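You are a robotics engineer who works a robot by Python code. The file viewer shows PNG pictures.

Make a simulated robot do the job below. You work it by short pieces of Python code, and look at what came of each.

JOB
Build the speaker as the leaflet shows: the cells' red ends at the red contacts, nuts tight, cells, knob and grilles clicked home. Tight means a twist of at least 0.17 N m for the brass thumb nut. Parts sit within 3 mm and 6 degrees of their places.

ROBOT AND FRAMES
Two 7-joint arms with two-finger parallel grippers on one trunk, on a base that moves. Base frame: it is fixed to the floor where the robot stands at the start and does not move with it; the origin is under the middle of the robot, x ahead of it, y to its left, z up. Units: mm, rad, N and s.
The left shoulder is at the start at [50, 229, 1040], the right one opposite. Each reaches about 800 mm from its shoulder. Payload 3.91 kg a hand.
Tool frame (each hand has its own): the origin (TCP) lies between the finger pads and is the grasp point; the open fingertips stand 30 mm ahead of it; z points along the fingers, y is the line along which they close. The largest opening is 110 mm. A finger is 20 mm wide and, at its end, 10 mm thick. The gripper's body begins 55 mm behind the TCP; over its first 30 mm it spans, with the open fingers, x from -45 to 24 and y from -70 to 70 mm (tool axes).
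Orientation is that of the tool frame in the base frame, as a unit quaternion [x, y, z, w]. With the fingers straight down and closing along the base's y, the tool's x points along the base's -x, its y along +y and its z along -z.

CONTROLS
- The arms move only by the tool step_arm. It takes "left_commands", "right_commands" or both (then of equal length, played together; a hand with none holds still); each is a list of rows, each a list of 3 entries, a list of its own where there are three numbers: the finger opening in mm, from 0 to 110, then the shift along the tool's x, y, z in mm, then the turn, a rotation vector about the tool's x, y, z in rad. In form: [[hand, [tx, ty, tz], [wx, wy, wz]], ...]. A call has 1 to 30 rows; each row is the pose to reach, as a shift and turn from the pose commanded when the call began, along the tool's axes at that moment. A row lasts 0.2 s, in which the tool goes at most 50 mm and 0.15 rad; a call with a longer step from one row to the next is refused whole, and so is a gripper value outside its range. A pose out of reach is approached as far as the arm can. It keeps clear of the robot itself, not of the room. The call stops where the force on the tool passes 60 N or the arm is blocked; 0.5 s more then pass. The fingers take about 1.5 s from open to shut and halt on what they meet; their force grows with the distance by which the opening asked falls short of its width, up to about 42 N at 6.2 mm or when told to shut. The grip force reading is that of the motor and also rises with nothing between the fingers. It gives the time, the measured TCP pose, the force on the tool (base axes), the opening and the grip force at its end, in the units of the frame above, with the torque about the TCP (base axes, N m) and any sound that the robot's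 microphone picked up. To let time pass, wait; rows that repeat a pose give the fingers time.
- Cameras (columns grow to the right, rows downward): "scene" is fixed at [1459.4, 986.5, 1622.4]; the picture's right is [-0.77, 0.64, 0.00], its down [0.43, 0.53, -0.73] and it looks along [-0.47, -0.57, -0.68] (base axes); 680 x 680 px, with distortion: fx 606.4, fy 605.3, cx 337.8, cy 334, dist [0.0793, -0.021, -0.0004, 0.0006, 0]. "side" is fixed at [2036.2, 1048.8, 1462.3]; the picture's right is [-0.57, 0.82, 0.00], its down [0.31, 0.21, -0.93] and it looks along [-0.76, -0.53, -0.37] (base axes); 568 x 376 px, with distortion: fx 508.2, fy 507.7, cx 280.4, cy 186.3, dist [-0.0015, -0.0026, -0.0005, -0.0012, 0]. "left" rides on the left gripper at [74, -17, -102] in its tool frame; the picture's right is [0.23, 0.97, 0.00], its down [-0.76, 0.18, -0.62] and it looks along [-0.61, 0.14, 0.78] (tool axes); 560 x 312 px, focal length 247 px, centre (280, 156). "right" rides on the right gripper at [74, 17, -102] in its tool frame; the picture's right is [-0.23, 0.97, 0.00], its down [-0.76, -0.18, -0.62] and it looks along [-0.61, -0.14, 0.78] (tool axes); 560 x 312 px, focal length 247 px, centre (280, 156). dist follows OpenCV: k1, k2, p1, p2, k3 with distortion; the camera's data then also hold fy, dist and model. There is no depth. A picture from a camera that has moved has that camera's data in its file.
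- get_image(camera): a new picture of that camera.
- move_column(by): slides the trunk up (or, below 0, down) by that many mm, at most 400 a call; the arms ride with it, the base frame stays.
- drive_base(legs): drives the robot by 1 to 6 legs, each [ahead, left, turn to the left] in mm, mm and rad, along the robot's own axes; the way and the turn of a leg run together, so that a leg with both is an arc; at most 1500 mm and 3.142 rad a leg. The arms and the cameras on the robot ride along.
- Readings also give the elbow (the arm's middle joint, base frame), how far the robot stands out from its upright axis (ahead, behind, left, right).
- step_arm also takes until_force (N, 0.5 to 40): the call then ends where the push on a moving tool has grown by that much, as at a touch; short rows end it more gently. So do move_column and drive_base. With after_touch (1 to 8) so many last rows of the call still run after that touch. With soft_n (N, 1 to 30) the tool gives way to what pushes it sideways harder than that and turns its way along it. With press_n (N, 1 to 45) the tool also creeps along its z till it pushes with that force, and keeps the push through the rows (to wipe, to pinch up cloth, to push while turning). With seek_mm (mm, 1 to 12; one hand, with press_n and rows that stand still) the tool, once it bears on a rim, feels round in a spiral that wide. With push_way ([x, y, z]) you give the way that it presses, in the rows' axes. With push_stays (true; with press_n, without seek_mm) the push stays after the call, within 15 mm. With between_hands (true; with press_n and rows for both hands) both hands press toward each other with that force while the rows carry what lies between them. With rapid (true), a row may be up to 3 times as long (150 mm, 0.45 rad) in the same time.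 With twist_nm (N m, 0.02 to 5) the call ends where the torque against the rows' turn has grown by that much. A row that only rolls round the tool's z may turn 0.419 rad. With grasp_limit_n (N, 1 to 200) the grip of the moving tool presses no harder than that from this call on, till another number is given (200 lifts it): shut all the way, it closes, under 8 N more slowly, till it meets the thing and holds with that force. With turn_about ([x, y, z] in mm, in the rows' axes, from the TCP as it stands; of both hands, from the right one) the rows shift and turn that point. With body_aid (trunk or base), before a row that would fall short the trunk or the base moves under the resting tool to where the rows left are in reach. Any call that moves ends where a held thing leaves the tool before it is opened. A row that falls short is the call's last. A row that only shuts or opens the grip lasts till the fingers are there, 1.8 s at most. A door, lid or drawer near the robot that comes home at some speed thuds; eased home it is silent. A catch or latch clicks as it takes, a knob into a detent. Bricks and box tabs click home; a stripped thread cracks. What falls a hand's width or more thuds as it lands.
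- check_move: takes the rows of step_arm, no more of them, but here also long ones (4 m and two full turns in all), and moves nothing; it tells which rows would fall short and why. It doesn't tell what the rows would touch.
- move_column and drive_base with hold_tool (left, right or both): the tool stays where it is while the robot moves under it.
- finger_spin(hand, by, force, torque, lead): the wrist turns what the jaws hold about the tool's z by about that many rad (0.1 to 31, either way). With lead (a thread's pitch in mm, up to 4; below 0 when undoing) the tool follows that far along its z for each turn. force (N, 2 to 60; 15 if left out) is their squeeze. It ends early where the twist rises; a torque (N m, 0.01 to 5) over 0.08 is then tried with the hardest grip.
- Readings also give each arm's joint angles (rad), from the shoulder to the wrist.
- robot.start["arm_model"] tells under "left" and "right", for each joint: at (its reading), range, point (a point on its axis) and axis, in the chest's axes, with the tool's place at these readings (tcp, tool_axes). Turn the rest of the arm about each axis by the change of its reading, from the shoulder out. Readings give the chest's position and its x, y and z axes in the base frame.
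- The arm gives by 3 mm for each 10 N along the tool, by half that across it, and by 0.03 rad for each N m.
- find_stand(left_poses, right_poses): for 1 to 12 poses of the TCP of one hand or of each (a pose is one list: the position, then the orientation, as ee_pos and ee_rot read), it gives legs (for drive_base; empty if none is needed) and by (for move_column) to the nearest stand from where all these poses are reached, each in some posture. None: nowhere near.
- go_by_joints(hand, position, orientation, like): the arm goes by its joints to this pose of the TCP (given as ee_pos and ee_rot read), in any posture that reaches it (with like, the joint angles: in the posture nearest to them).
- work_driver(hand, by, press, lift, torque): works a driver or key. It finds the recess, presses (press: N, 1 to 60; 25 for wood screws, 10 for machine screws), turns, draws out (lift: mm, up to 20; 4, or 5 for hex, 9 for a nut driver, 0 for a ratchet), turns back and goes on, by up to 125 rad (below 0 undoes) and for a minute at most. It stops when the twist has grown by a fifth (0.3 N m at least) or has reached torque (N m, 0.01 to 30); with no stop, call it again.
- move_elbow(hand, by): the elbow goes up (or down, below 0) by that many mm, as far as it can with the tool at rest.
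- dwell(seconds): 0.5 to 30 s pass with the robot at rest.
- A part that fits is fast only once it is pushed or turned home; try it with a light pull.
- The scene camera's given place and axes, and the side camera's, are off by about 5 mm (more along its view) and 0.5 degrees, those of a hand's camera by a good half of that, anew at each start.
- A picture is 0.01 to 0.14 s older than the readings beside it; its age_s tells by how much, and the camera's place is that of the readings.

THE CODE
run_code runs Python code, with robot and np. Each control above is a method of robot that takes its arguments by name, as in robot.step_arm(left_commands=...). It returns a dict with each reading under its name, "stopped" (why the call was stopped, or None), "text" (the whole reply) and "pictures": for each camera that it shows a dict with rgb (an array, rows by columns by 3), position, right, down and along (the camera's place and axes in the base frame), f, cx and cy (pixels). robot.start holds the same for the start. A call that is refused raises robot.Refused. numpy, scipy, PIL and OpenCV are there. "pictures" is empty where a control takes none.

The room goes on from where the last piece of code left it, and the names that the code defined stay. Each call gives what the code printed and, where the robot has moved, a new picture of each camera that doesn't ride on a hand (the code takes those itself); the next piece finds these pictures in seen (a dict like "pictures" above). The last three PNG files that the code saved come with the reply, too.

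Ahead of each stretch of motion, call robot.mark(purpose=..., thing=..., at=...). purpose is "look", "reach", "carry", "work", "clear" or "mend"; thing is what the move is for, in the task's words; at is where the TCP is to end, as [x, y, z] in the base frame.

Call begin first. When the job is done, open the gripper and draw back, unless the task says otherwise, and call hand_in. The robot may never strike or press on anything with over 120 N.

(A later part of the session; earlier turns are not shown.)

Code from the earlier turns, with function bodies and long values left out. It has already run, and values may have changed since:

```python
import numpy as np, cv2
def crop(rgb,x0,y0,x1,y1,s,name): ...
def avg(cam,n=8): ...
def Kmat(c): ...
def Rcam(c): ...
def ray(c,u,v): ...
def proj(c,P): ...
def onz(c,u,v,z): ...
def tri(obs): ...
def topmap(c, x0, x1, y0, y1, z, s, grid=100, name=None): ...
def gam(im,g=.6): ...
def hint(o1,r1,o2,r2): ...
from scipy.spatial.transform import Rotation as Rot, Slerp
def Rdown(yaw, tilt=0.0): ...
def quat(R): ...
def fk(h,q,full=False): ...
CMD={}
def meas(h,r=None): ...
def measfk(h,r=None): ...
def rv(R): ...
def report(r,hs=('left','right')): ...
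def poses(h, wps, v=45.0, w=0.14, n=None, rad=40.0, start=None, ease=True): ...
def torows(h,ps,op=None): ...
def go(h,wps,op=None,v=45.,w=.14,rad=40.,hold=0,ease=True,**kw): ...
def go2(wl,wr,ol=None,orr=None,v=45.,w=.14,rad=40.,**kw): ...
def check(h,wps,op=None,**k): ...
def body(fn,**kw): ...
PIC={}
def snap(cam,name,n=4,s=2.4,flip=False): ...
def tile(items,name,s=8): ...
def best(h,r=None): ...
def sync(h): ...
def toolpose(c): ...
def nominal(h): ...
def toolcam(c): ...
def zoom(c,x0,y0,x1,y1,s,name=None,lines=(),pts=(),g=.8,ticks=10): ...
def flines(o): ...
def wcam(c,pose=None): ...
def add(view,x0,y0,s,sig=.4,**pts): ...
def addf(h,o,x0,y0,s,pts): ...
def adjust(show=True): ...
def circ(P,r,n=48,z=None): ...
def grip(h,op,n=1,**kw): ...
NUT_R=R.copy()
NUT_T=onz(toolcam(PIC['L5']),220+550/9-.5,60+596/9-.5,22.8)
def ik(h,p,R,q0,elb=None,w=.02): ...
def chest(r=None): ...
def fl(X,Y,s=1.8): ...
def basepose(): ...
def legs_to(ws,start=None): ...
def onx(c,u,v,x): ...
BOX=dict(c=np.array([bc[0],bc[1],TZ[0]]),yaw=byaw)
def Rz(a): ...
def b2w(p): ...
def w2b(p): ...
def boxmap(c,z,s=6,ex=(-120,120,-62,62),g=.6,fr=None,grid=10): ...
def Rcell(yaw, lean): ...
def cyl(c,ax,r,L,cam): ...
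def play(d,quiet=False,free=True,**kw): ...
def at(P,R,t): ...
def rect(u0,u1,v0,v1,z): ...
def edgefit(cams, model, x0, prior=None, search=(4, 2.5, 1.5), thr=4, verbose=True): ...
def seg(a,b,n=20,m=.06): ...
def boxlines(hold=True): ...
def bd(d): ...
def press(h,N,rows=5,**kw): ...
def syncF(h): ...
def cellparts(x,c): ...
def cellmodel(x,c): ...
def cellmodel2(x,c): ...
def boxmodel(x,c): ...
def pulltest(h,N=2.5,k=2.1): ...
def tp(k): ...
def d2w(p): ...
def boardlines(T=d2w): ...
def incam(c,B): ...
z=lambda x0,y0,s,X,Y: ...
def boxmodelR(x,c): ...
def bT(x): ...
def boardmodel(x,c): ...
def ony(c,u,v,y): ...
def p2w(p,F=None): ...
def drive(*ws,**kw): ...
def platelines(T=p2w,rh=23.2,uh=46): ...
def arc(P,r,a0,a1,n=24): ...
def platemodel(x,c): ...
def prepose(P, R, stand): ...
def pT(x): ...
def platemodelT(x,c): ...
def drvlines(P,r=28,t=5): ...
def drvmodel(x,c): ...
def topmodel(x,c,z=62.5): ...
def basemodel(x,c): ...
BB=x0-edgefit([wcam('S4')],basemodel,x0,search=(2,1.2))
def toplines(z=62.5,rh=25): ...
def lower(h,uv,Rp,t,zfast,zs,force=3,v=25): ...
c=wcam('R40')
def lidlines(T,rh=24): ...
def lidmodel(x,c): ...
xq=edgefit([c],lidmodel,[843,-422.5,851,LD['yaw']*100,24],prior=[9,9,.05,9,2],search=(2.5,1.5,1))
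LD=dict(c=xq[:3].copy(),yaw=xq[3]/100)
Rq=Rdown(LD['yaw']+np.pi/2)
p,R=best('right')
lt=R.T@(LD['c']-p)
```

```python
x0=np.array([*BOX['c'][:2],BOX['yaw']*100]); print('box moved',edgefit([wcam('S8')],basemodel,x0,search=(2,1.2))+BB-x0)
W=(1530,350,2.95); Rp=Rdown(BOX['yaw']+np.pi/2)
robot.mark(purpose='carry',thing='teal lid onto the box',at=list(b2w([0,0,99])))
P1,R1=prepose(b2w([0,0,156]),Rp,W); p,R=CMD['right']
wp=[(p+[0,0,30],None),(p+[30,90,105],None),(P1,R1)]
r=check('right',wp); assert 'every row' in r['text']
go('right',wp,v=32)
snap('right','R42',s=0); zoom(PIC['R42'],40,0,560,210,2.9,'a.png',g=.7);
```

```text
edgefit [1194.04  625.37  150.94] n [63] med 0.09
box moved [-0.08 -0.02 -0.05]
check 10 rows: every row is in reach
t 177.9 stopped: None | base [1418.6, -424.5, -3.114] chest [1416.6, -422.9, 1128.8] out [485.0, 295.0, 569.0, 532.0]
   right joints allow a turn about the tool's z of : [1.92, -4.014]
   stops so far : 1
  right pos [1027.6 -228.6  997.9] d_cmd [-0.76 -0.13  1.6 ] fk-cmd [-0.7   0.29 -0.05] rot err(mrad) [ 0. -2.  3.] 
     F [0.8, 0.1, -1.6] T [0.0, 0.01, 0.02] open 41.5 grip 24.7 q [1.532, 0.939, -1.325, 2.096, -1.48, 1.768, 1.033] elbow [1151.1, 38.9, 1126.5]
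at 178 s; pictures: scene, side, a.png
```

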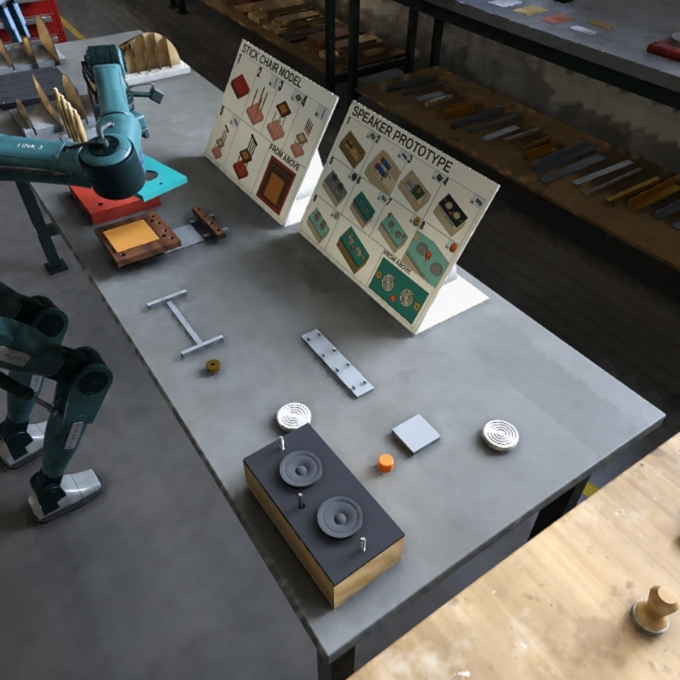

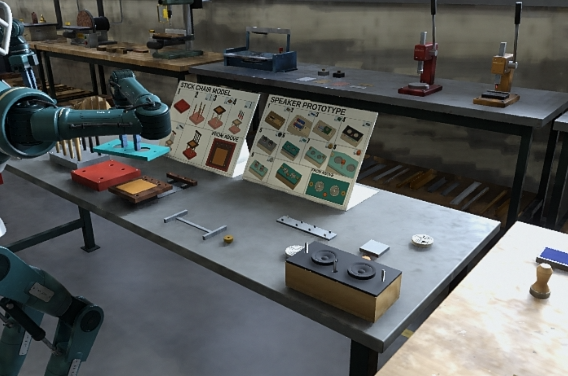

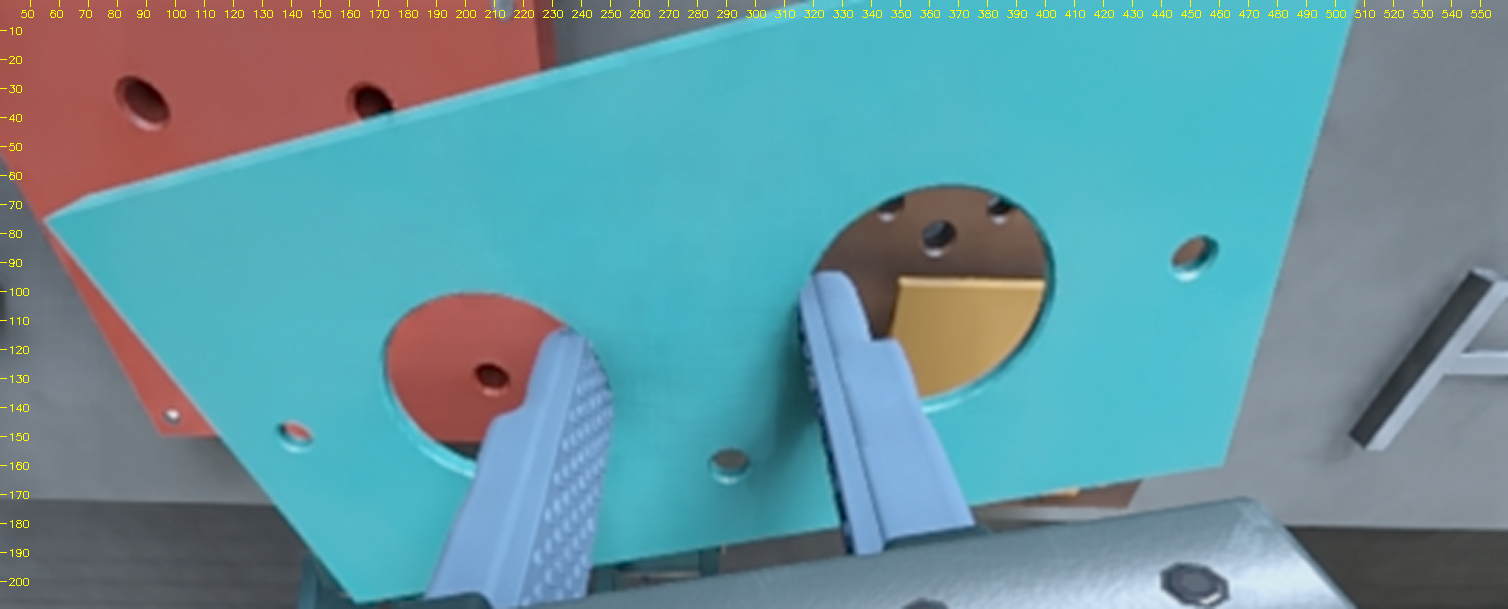

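```python
drive(W)
snap('right','R43',s=0); tc=toolcam(PIC['R43'])
xt=edgefit([tc],platemodelT,[0,0,25.5,0,0,0,24.4,94,4.5],prior=[9,9,.2,.3,.3,5,2,1,1],search=(2.5,1.5,1))
zoom(wcam('R43'),40,0,560,210,2.9,'a.png',toplines(),g=.7);
zoom(tc,40,0,560,210,2.9,'b.png',platemodelT(xt,tc),g=.7);
p,R=best('right')
for q in([94,0,0],[-94,0,0],[0,30,0]): print(w2b(p+R@pT(xt)(q)))
```

```text
t 185.1 stopped: None | base [1524.9, 360.7, 2.972] chest [1523.1, 361.7, 1128.7] out [485.0, 295.0, 568.0, 532.0]
   stops so far : 1
  left pos [1088.3  131.2 1128.8] d_cmd [ 0.3  -0.46  0.05] fk-cmd [-0.3   0.46 -0.05] rot err(mrad) [ 0.  1. -0.] 
     F [-0.3, -0.6, 0.0] T [-0.02, 0.01, -0.02] open 23.7 grip 19.9 q [2.143, 1.162, -1.63, 1.901, 1.967, -1.812, -0.131] elbow [1267.1, -109.1, 1205.4]
  right pos [1180.6  629.9  997.6] d_cmd [-0.   -0.09  0.73] fk-cmd [ 0.    0.09 -0.73] rot err(mrad) [1. 2. 0.] 
     F [-0.2, -0.2, -0.9] T [-0.01, 0.0, -0.01] open 41.5 grip 24.6 q [1.532, 0.939, -1.325, 2.094, -1.478, 1.77, 1.035] elbow [1356.6, 865.7, 1126.9]
edgefit [ 0.04  0.18 25.08  0.52 -0.64 -0.01 24.6  94.24  4.01] n [121] med 0.13
[-89.24  11.56 132.03]
[ 98.72  15.02 130.95]
[  5.29 -16.7  131.75]
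at 185 s; pictures: scene, side, a.png, b.png
```

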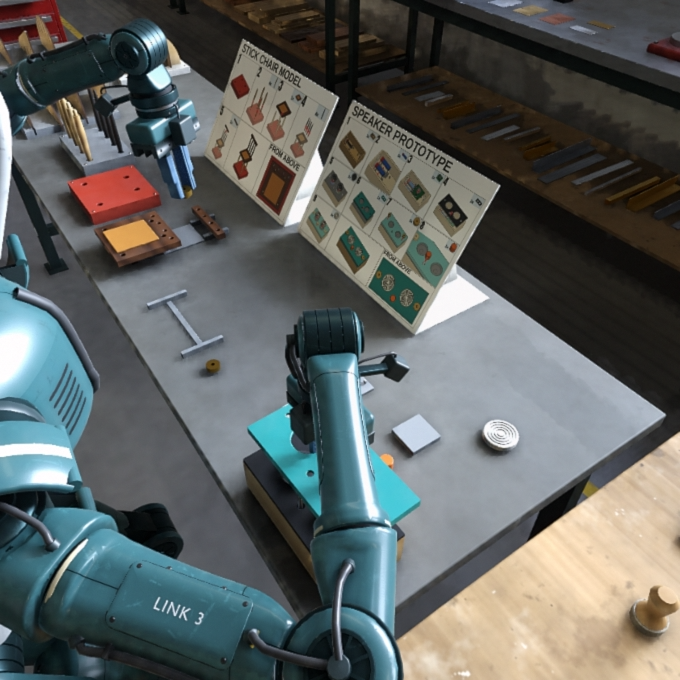

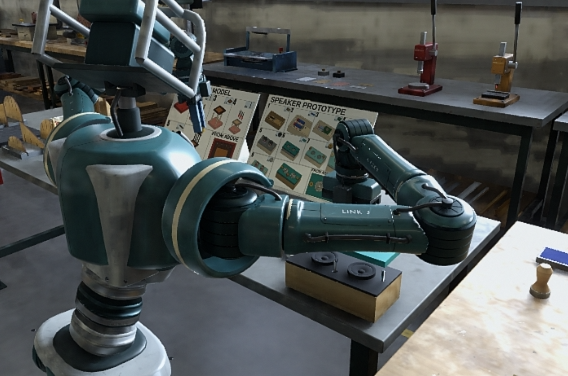

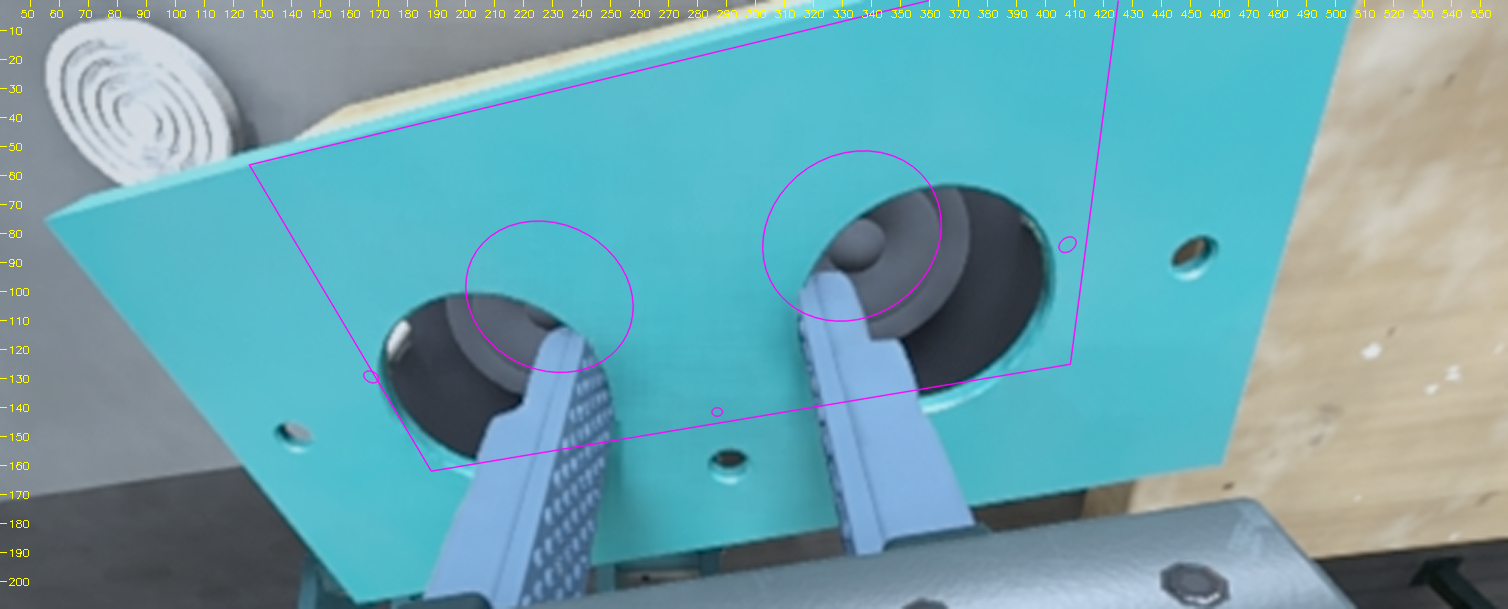

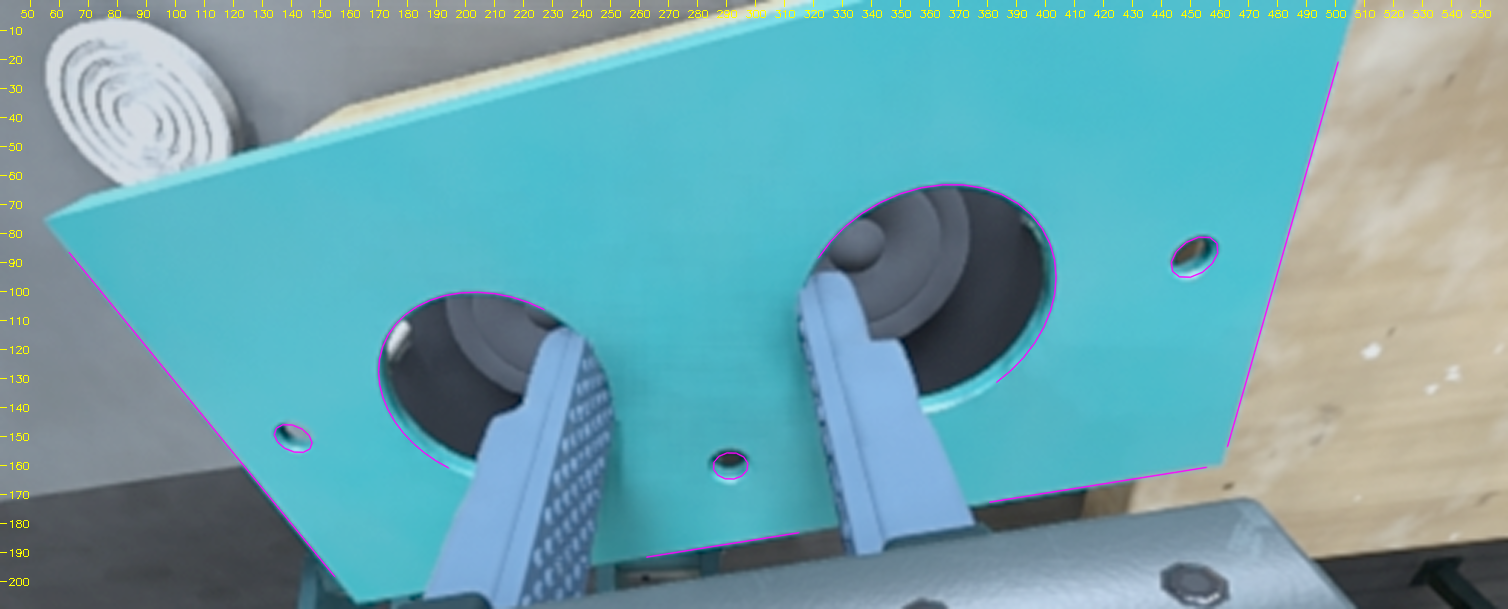

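```python
pc=xt[:3]; Rp=Rdown(BOX['yaw']+np.pi/2)
e=lower('right',[0,.1],Rp,pc,105,[101,97.5,94.5,91.5,88,84,80,77,75,73,71,69.5,68],v=10)
snap('right','R44',s=0); zoom(wcam('R44'),40,0,560,210,2.9,'a.png',g=.7);
snap('side','D9',s=0); zoom(PIC['D9'],275,235,410,325,10,'b.png');
```

```text
above [ -1.01   1.97 105.95]
t 188.7 stopped: stopped in row 10 (right hand): the force on the tool changed by as much as was asked; the commanded pose now lies on the row's line, as far along as the tool got | base [1524.8, 360.5, 2.972] chest [1523.1, 361.0, 1129.5] out [471.0, 295.0, 569.0, 535.0]
   right joints allow a turn about the tool's z of : [1.92, -4.014]
   stops so far : 1
   stopped in row 10 (right hand) : the force on the tool changed by as much as was asked; the commanded pose now lies on the row's line, as far along as the tool got
  right pos [1194.   625.2  941.6] d_cmd [0.21 0.64 8.22] fk-cmd [ 0.32 -0.69 10.29] rot err(mrad) [-2.  0.  3.] 
     F [0.5, 0.9, -0.7] T [-0.01, 0.02, 0.01] open 41.5 grip 24.4 q [1.421, 0.967, -1.384, 2.171, -1.606, 1.672, 1.082] elbow [1364.1, 868.4, 1103.6]
at [ 0.14 -0.42 77.26]
at 189 s; pictures: scene, side, a.png, b.png
```

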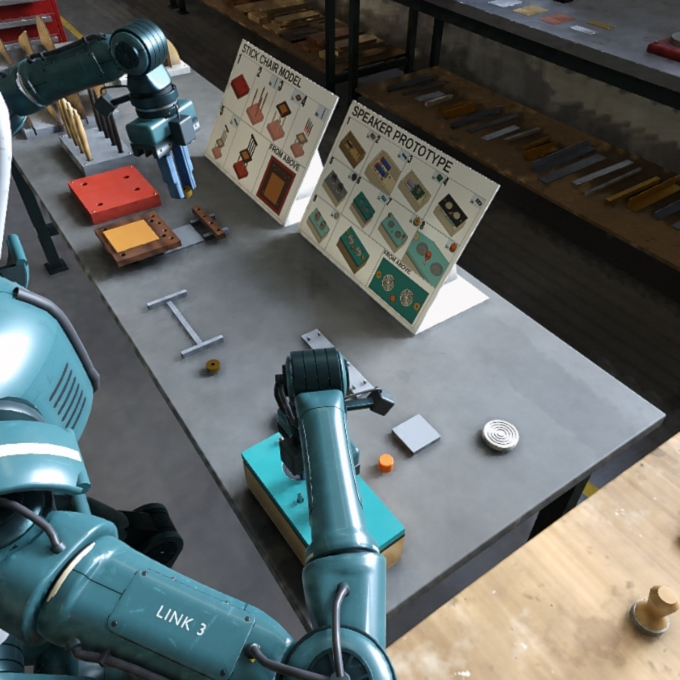

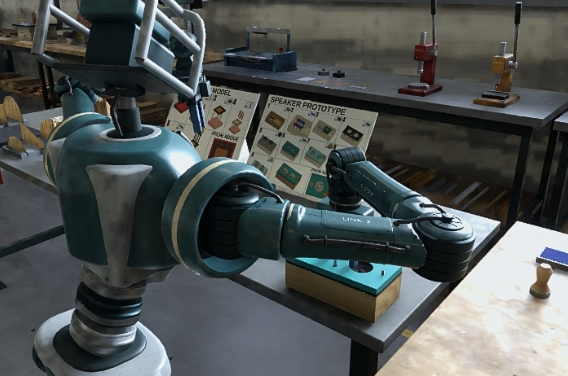

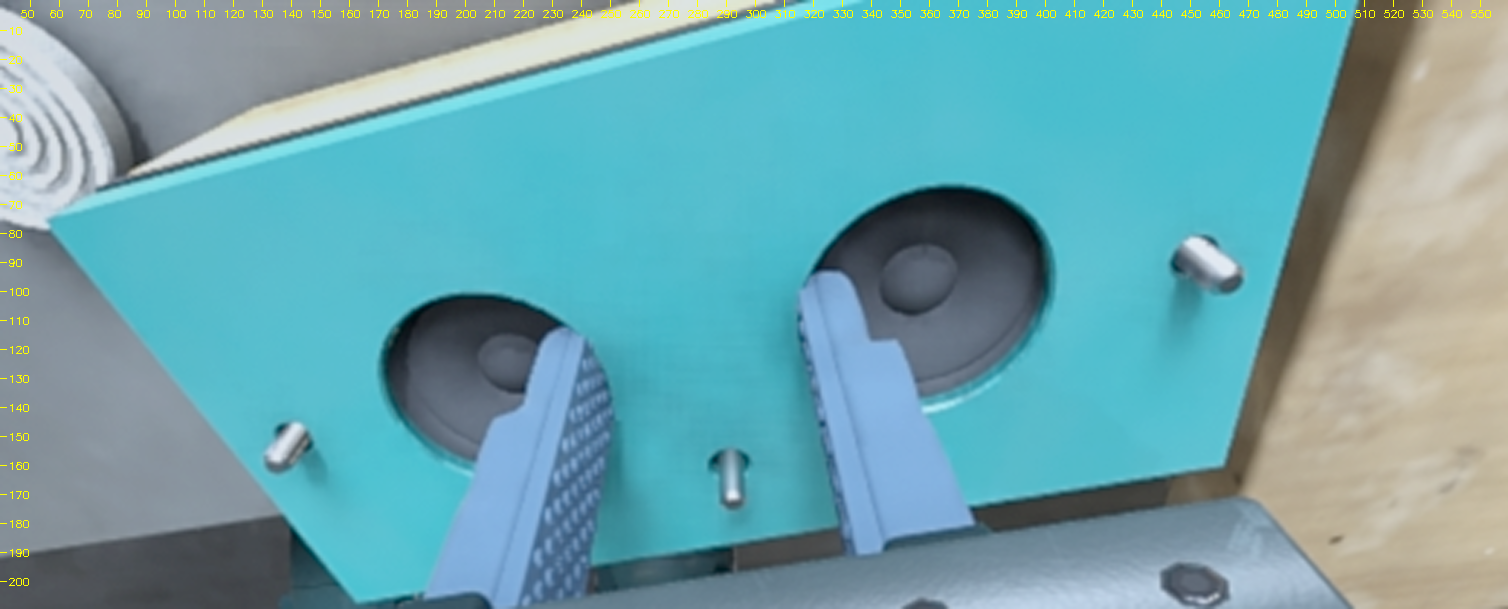

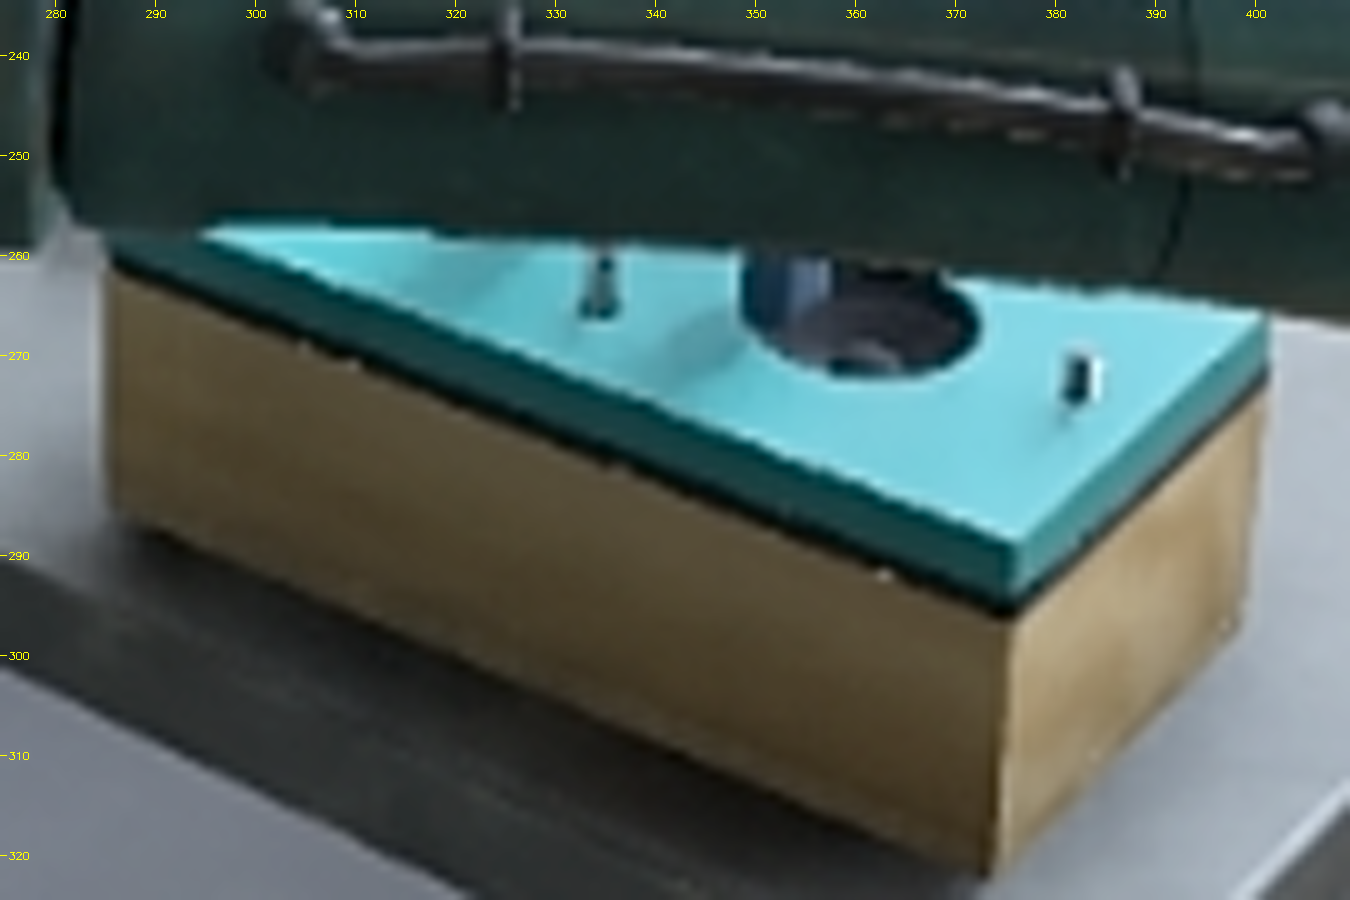

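```python
p,R=CMD['right']
robot.mark(purpose='clear',thing='teal lid',at=[1166,827,1020])
grip('right',52)
snap('right','R45',s=0); snap('left','L12',s=0); tl=toolcam(PIC['L12'])
nax=NUT_R.T@[0,0,-1.]; ntilt=np.arctan2(nax[0],nax[2]); print(nax,np.degrees(ntilt))
def nutmodel(x,c):
    Q=Rot.from_rotvec([0,ntilt,0]).as_matrix(); return [circ([0,0,0],x[3],20)@Q.T+x[:3]]
xn=edgefit([tl],nutmodel,[*NUT_T[:2],23.8,3.2],prior=[9,9,.01,1],search=(3,1.5))
nb=xn[:3]+nax*12.7; print('nut bottom in tool',nb)
Rn=Rdown(np.radians(298),-ntilt)
wl=[at(b2w([-110,0,160]),Rn,nb),at(b2w([-94,0,104]),Rn,nb)]
wr=[(p+[0,0,60],None),([1166,827,1020],Rdown(np.radians(165)))]
n=max(len(poses('left',wl)),len(poses('right',wr))); pl=poses('left',wl,n=n); pr=poses('right',wr,rad=25); pr=pr+[pr[-1]]*(n-len(pr))
r=robot.check_move(left_commands=torows('left',pl+[at(b2w([-94,0,74]),Rn,nb)]),right_commands=torows('right',pr+pr[-1:])); print(r['text'],n,[round(np.linalg.norm(a[0]-b[0])) for a,b in zip(pl,pr)])
assert 'every row' in r['text']
robot.mark(purpose='carry',thing='first brass thumb nut onto the left stud',at=list(at(b2w([-94,0,86]),Rn,nb)[0]))
play({'left':(pl+pl[-1:],None),'right':(pr+pr[-1:],None)})
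snap('left','L13',s=0); snap('scene','S9',s=0); snap('right','R46',s=0)
def lidtop(z=74.5): return [b2w(l) for l in [rect(-110,110,-55,55,z),circ([45,0,z],24.5),circ([-45,0,z],24.5),circ([94,0,88],2),circ([-94,0,88],2),circ([0,-30,91],1.5)]]
zoom(wcam('L13'),100,0,460,220,4,'a.png',lidtop(),g=.7);
zoom(wcam('S9'),225,380,420,610,5,'b.png',lidtop());
p,R=best('left'); print(w2b(p+R@nb))
```

```text
t 189.3 stopped: None | base [1524.8, 360.5, 2.972] chest [1523.1, 361.0, 1129.6] out [471.0, 295.0, 569.0, 536.0]
   left_mean force : [0.27, 0.01, -0.31]
   right_mean force : [-0.08, 0.32, 0.28]
   right joints allow a turn about the tool's z of : [1.92, -4.014]
   stops so far : 1
  right pos [1193.9  625.2  941.6] d_cmd [-0.16  0.67 -1.04] fk-cmd [-0.08 -0.31  1.13] rot err(mrad) [-2.  0. -1.] 
     F [-0.1, -0.4, 1.1] T [-0.02, -0.04, 0.04] open 52.7 grip 0.0 q [1.421, 0.969, -1.384, 2.171, -1.606, 1.67, 1.08] elbow [1364.1, 868.4, 1103.6]
[ 0.13 -0.    0.99] 7.256244059275849
edgefit [-1.43 -0.11 23.8   3.16] n [21] med 0.06
nut bottom in tool [ 0.17 -0.13 36.4 ]
every row is in reach 12 [509, 461, 448, 442, 436, 432, 416, 387, 345, 315, 306, 304]
t 192.1 stopped: None | base [1524.8, 360.5, 2.972] chest [1522.2, 361.8, 1130.3] out [529.0, 295.0, 295.0, 581.0]
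   left joints allow a turn about the tool's z of : [3.665, -2.793]
   right joints allow a turn about the tool's z of : [2.269, -3.491]
   stops so far : 1
  left pos [1189.3  525.2  980. ] d_cmd [-0.38 -1.61 -0.43] fk-cmd [-1.04 -0.66  0.5 ] rot err(mrad) [ 4. -3.  2.] 
     F [0.1, -0.2, -0.8] T [0.0, -0.03, -0.02] open 23.7 grip 19.9 q [1.908, 0.0, -1.759, 1.709, 1.798, -1.25, 0.756] elbow [1147.9, 211.2, 1227.3]
  right pos [1166.8  829.4 1019.3] d_cmd [ 0.8  2.4 -0.7] fk-cmd [0.32 2.41 0.14] rot err(mrad) [-1.  6.  1.] 
     F [0.2, 0.3, -0.6] T [-0.02, 0.01, 0.01] open 52.7 grip 0.0 q [1.517, 1.255, -1.251, 1.74, -1.543, 1.834, 0.578] elbow [1447.8, 902.0, 1128.2]
[-95.02   0.58 104.05]
at 192 s; pictures: scene, side, a.png, b.png
```

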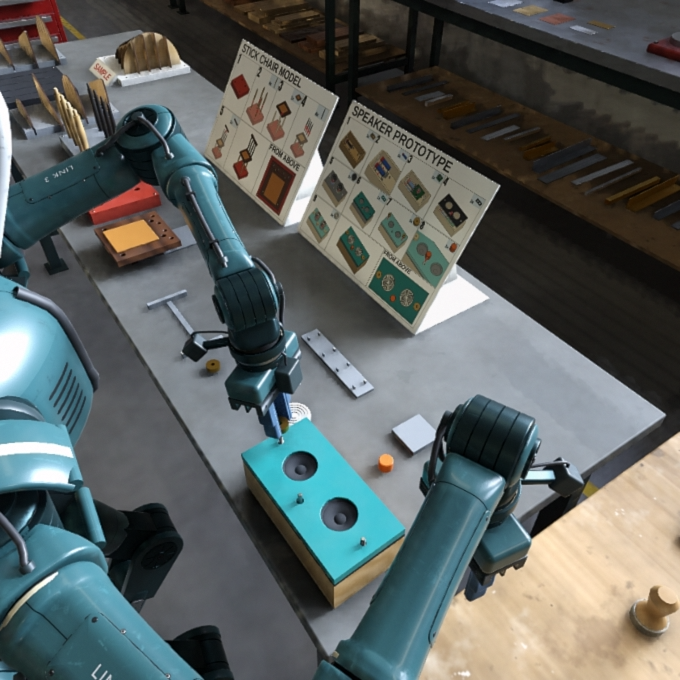

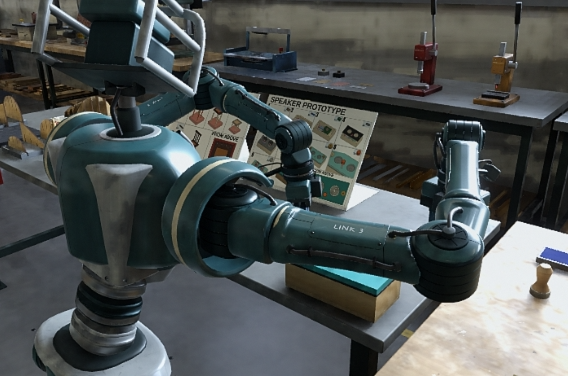

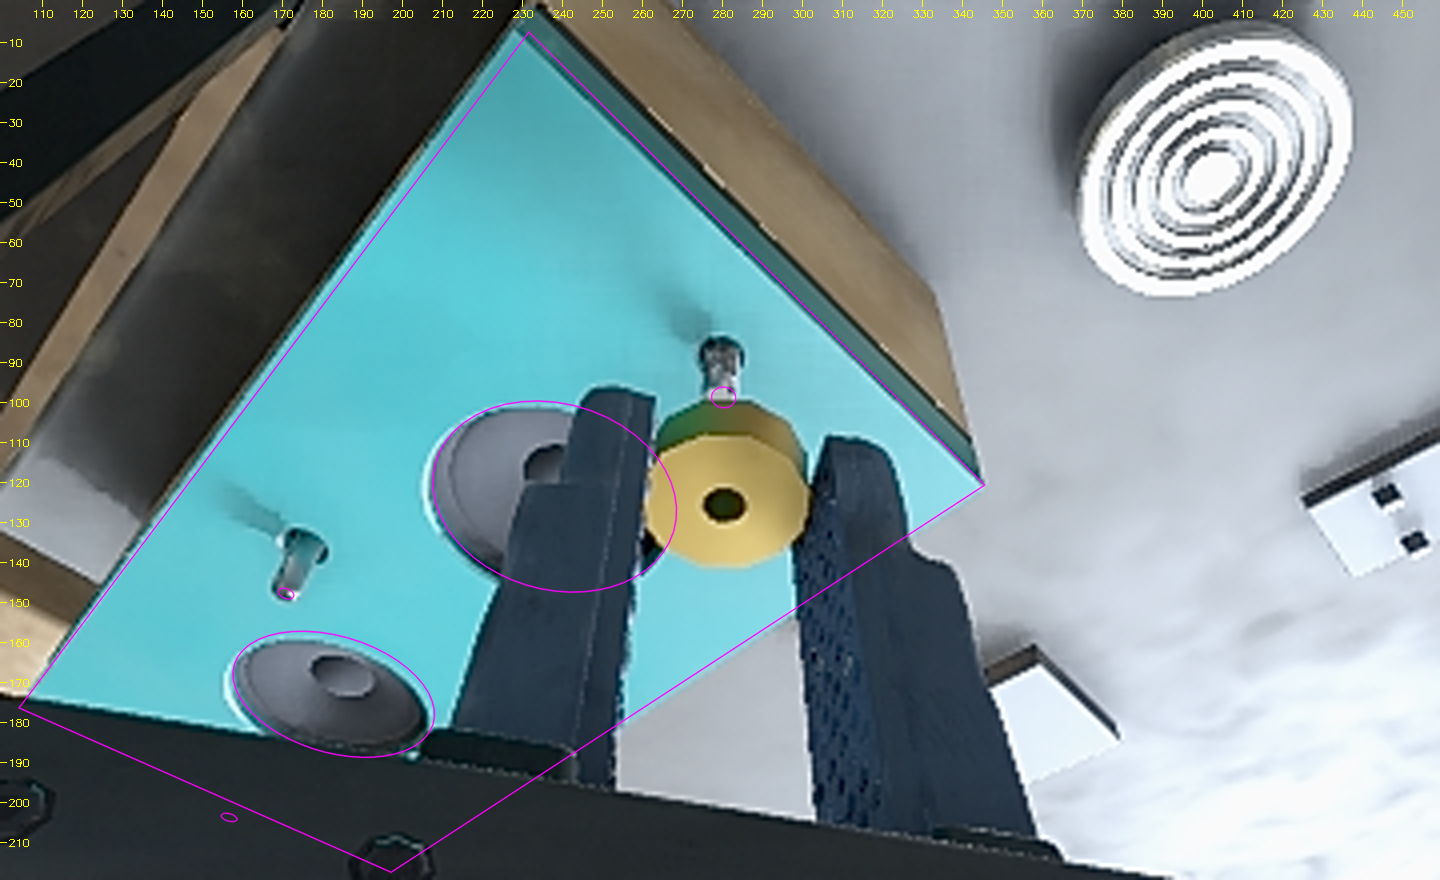

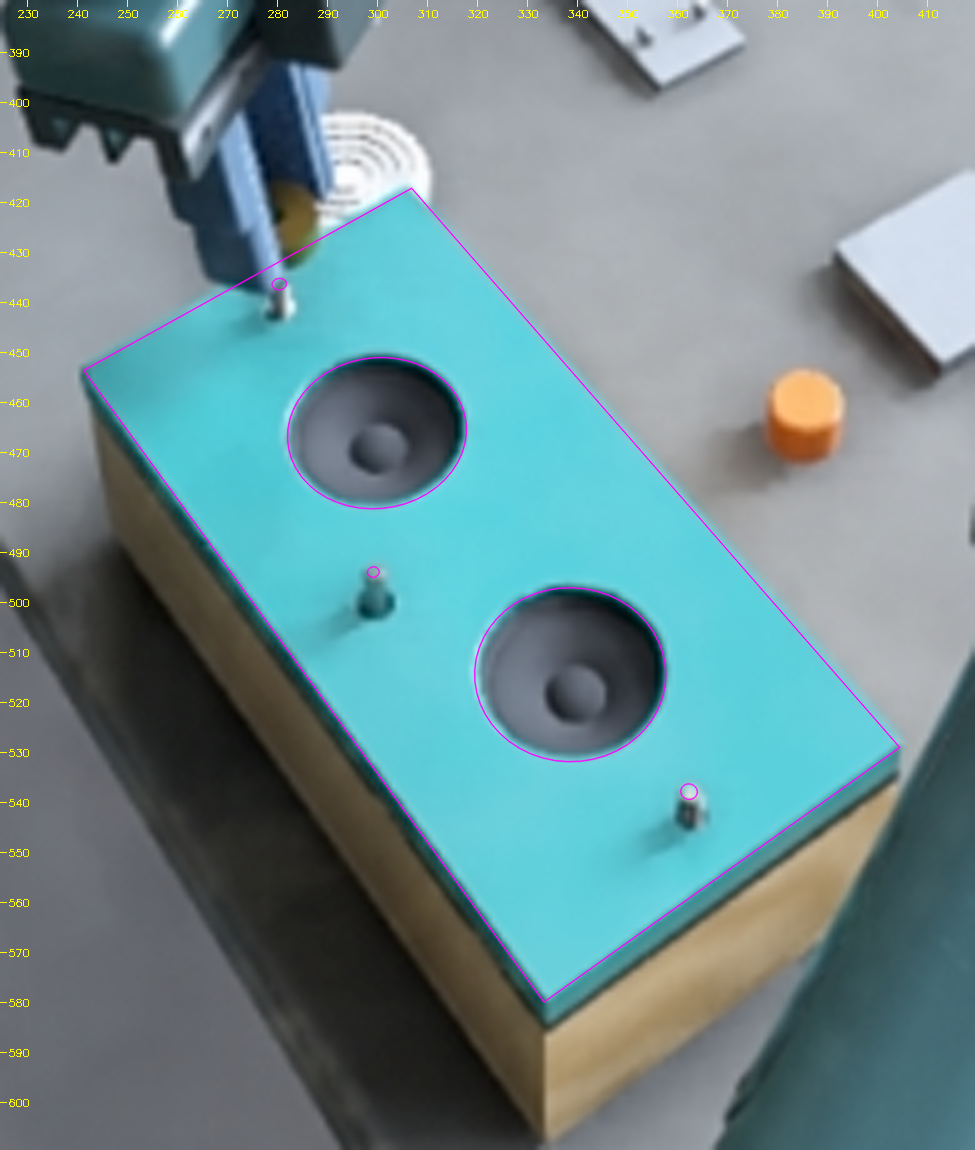

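```python
e=lower('left',[-93.9,-.3],Rn,nb,93,[91,89,87.5,86,84.5,83,81.5,80,78.5],force=3,v=5)
snap('left','L14',s=0); snap('scene','S10',s=0)
zoom(wcam('L14'),100,0,460,220,4,'a.png',lidtop(),g=.7);
zoom(wcam('L14'),245,90,320,150,14,'c.png',g=.6);
zoom(wcam('S10'),240,400,320,470,12,'b.png');
```

```text
above [-94.6    0.89  92.65]
t 195.3 stopped: stopped in row 9 (left hand): the force on the tool changed by as much as was asked; the commanded pose now lies on the row's line, as far along as the tool got | base [1524.8, 360.5, 2.972] chest [1522.3, 361.6, 1130.3] out [529.0, 295.0, 295.0, 581.0]
   left joints allow a turn about the tool's z of : [3.665, -2.269]
   stops so far : 1
   stopped in row 9 (left hand) : the force on the tool changed by as much as was asked; the commanded pose now lies on the row's line, as far along as the tool got
  left pos [1189.8  526.   959.2] d_cmd [-0.3  -0.91  4.28] fk-cmd [0.62 0.99 4.67] rot err(mrad) [-5.  5.  1.] 
     F [-0.5, 0.7, -0.3] T [0.02, 0.01, 0.02] open 23.5 grip 18.7 q [1.876, -0.021, -1.792, 1.71, 1.756, -1.225, 0.778] elbow [1144.8, 217.5, 1217.6]
at [-93.98  -0.41  82.96]
at 195 s; pictures: scene, side, a.png, c.png, b.png
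```

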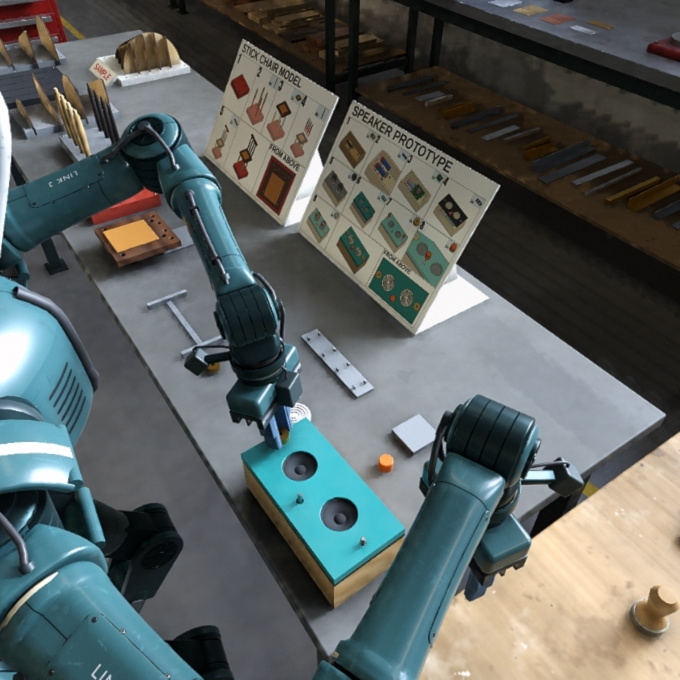

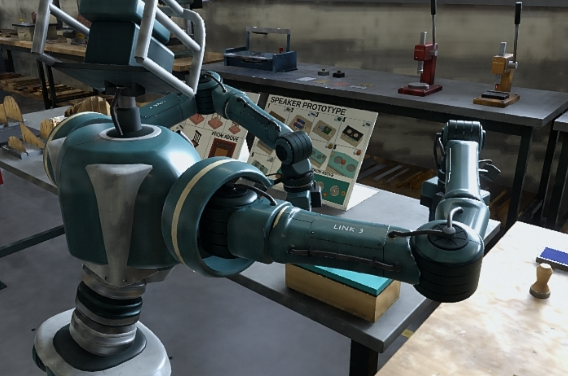

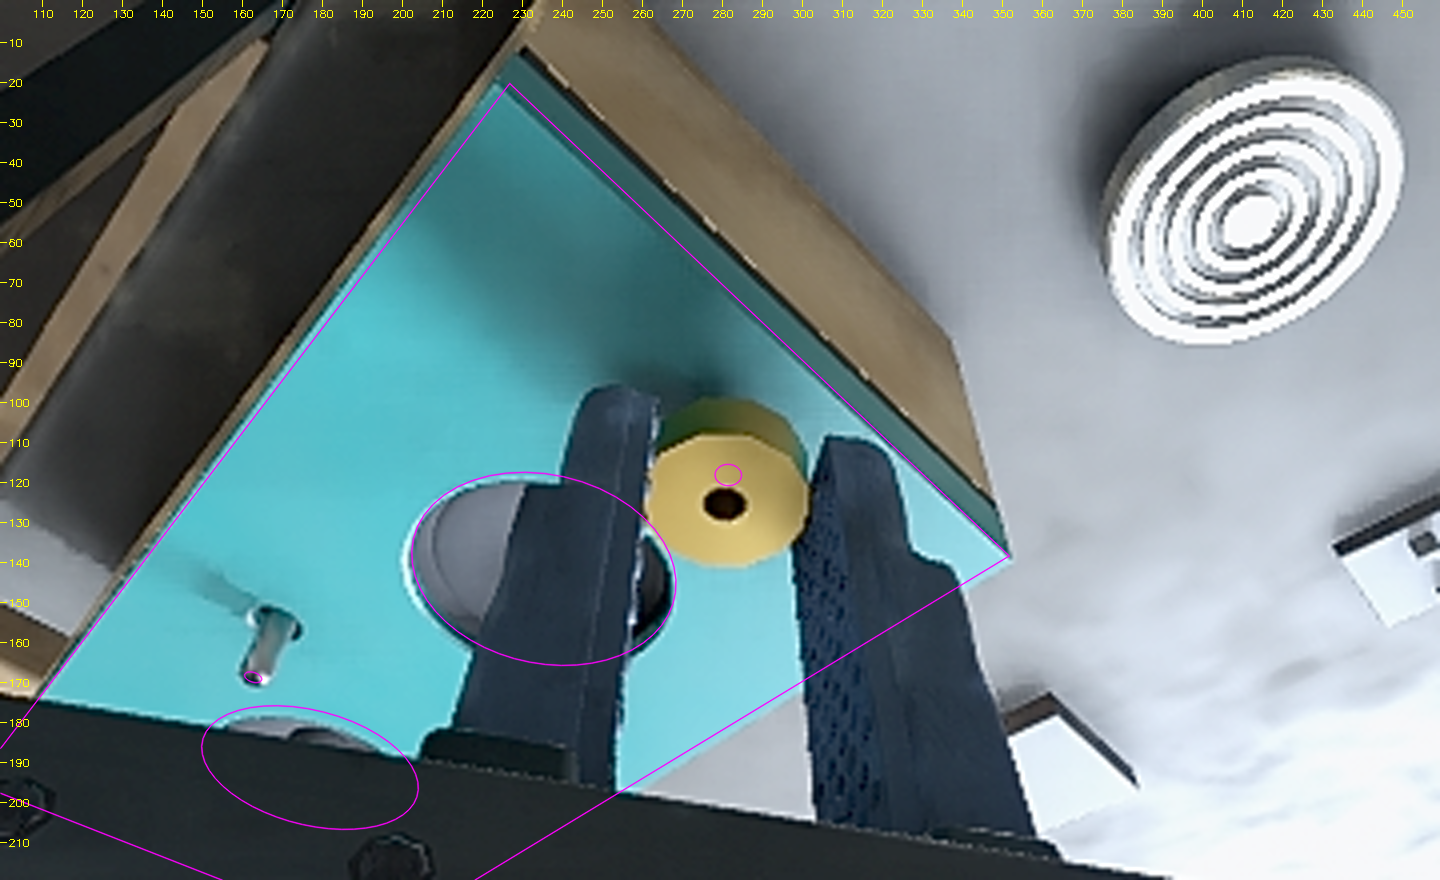

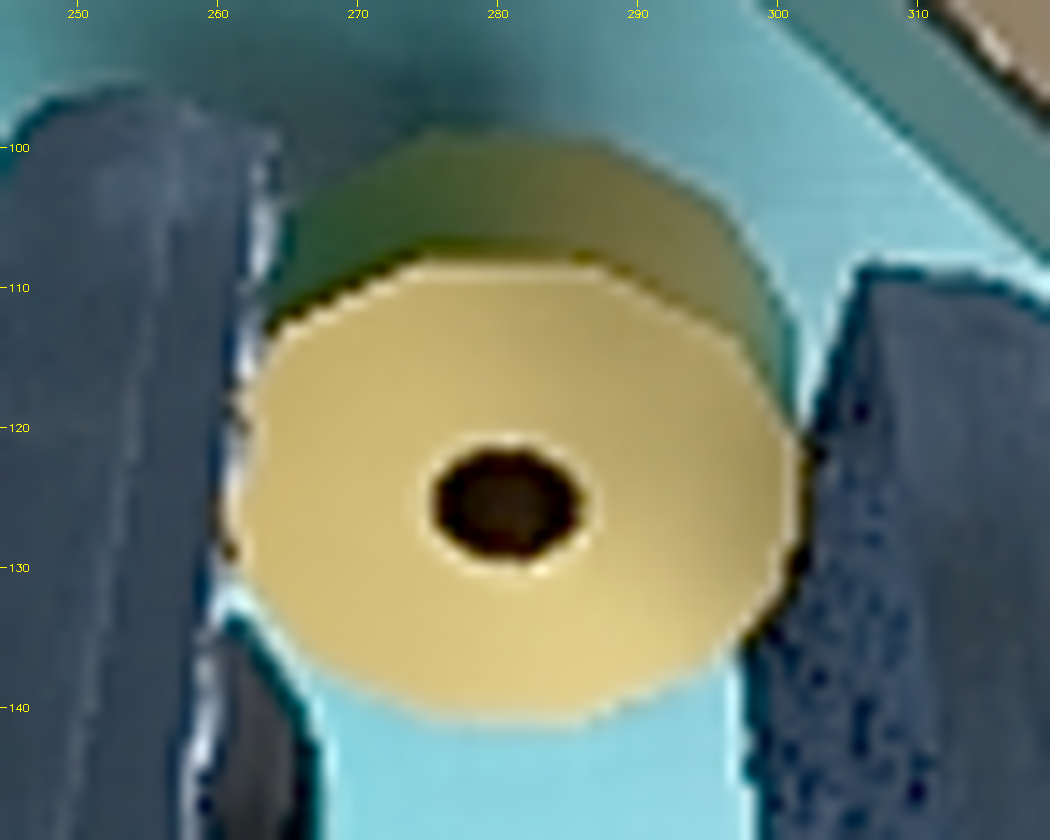

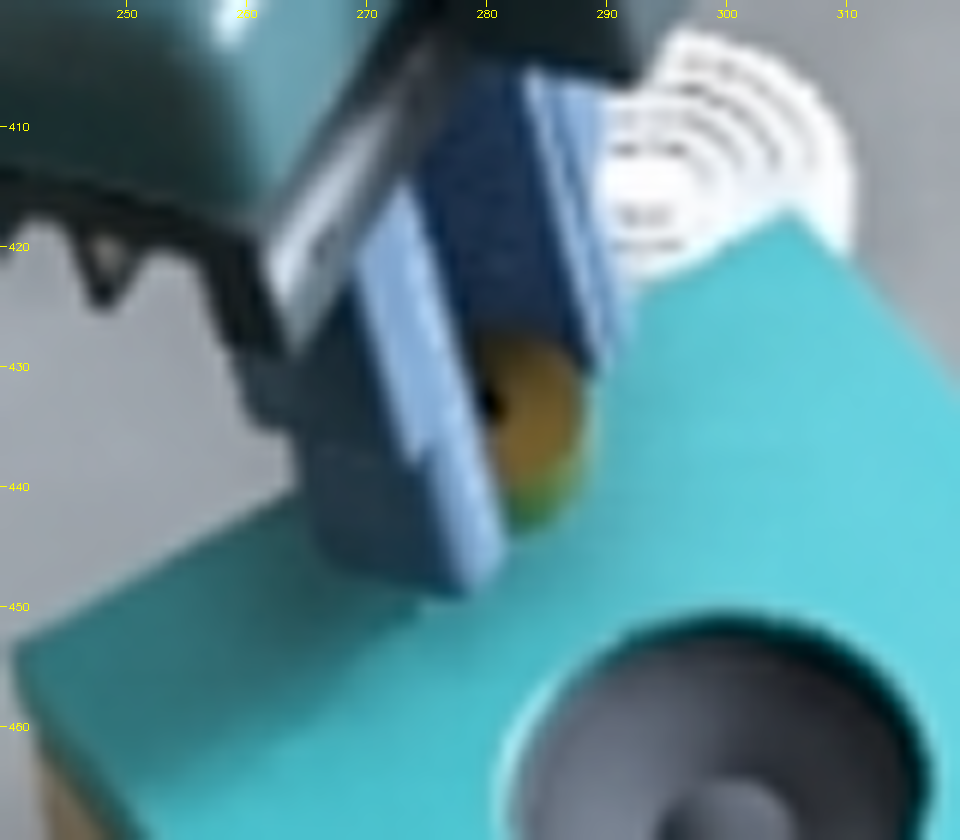

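```python
import inspect
snap('left','L70',s=2.4); snap('scene','S70',s=0); snap('right','R70',s=2.4)
c=wcam('S70'); uv=proj(c,b2w([0,0,50]))[0]; print(uv)
x,y=int(uv[0]),int(uv[1])
zoom(c,max(0,x-190),y-150,x+190,y+110,3.2,'a.png',ticks=20)
print(nb,nax,ntilt); print(CMD['left'],best('left'))
p,R=best('left'); print(w2b(p+R@nb), R@nax)
```

```text
[318.89 499.16]
[ 0.17 -0.13 36.4 ] [ 0.13 -0.    0.99] 0.12664535016264214
(array([1190.26,  526.95,  959.4 ]), array([[ 0.47, -0.88, -0.06],
       [-0.88, -0.47,  0.11],
       [-0.12,  0.01, -0.99]])) (array([1190.26,  526.95,  959.4 ]), array([[ 0.47, -0.88, -0.06],
       [-0.88, -0.47,  0.11],
       [-0.12,  0.01, -0.99]]))
[-93.98  -0.41  82.96] [-0. -0. -1.]
at 195 s; pictures: L70.png, R70.png, a.png
```

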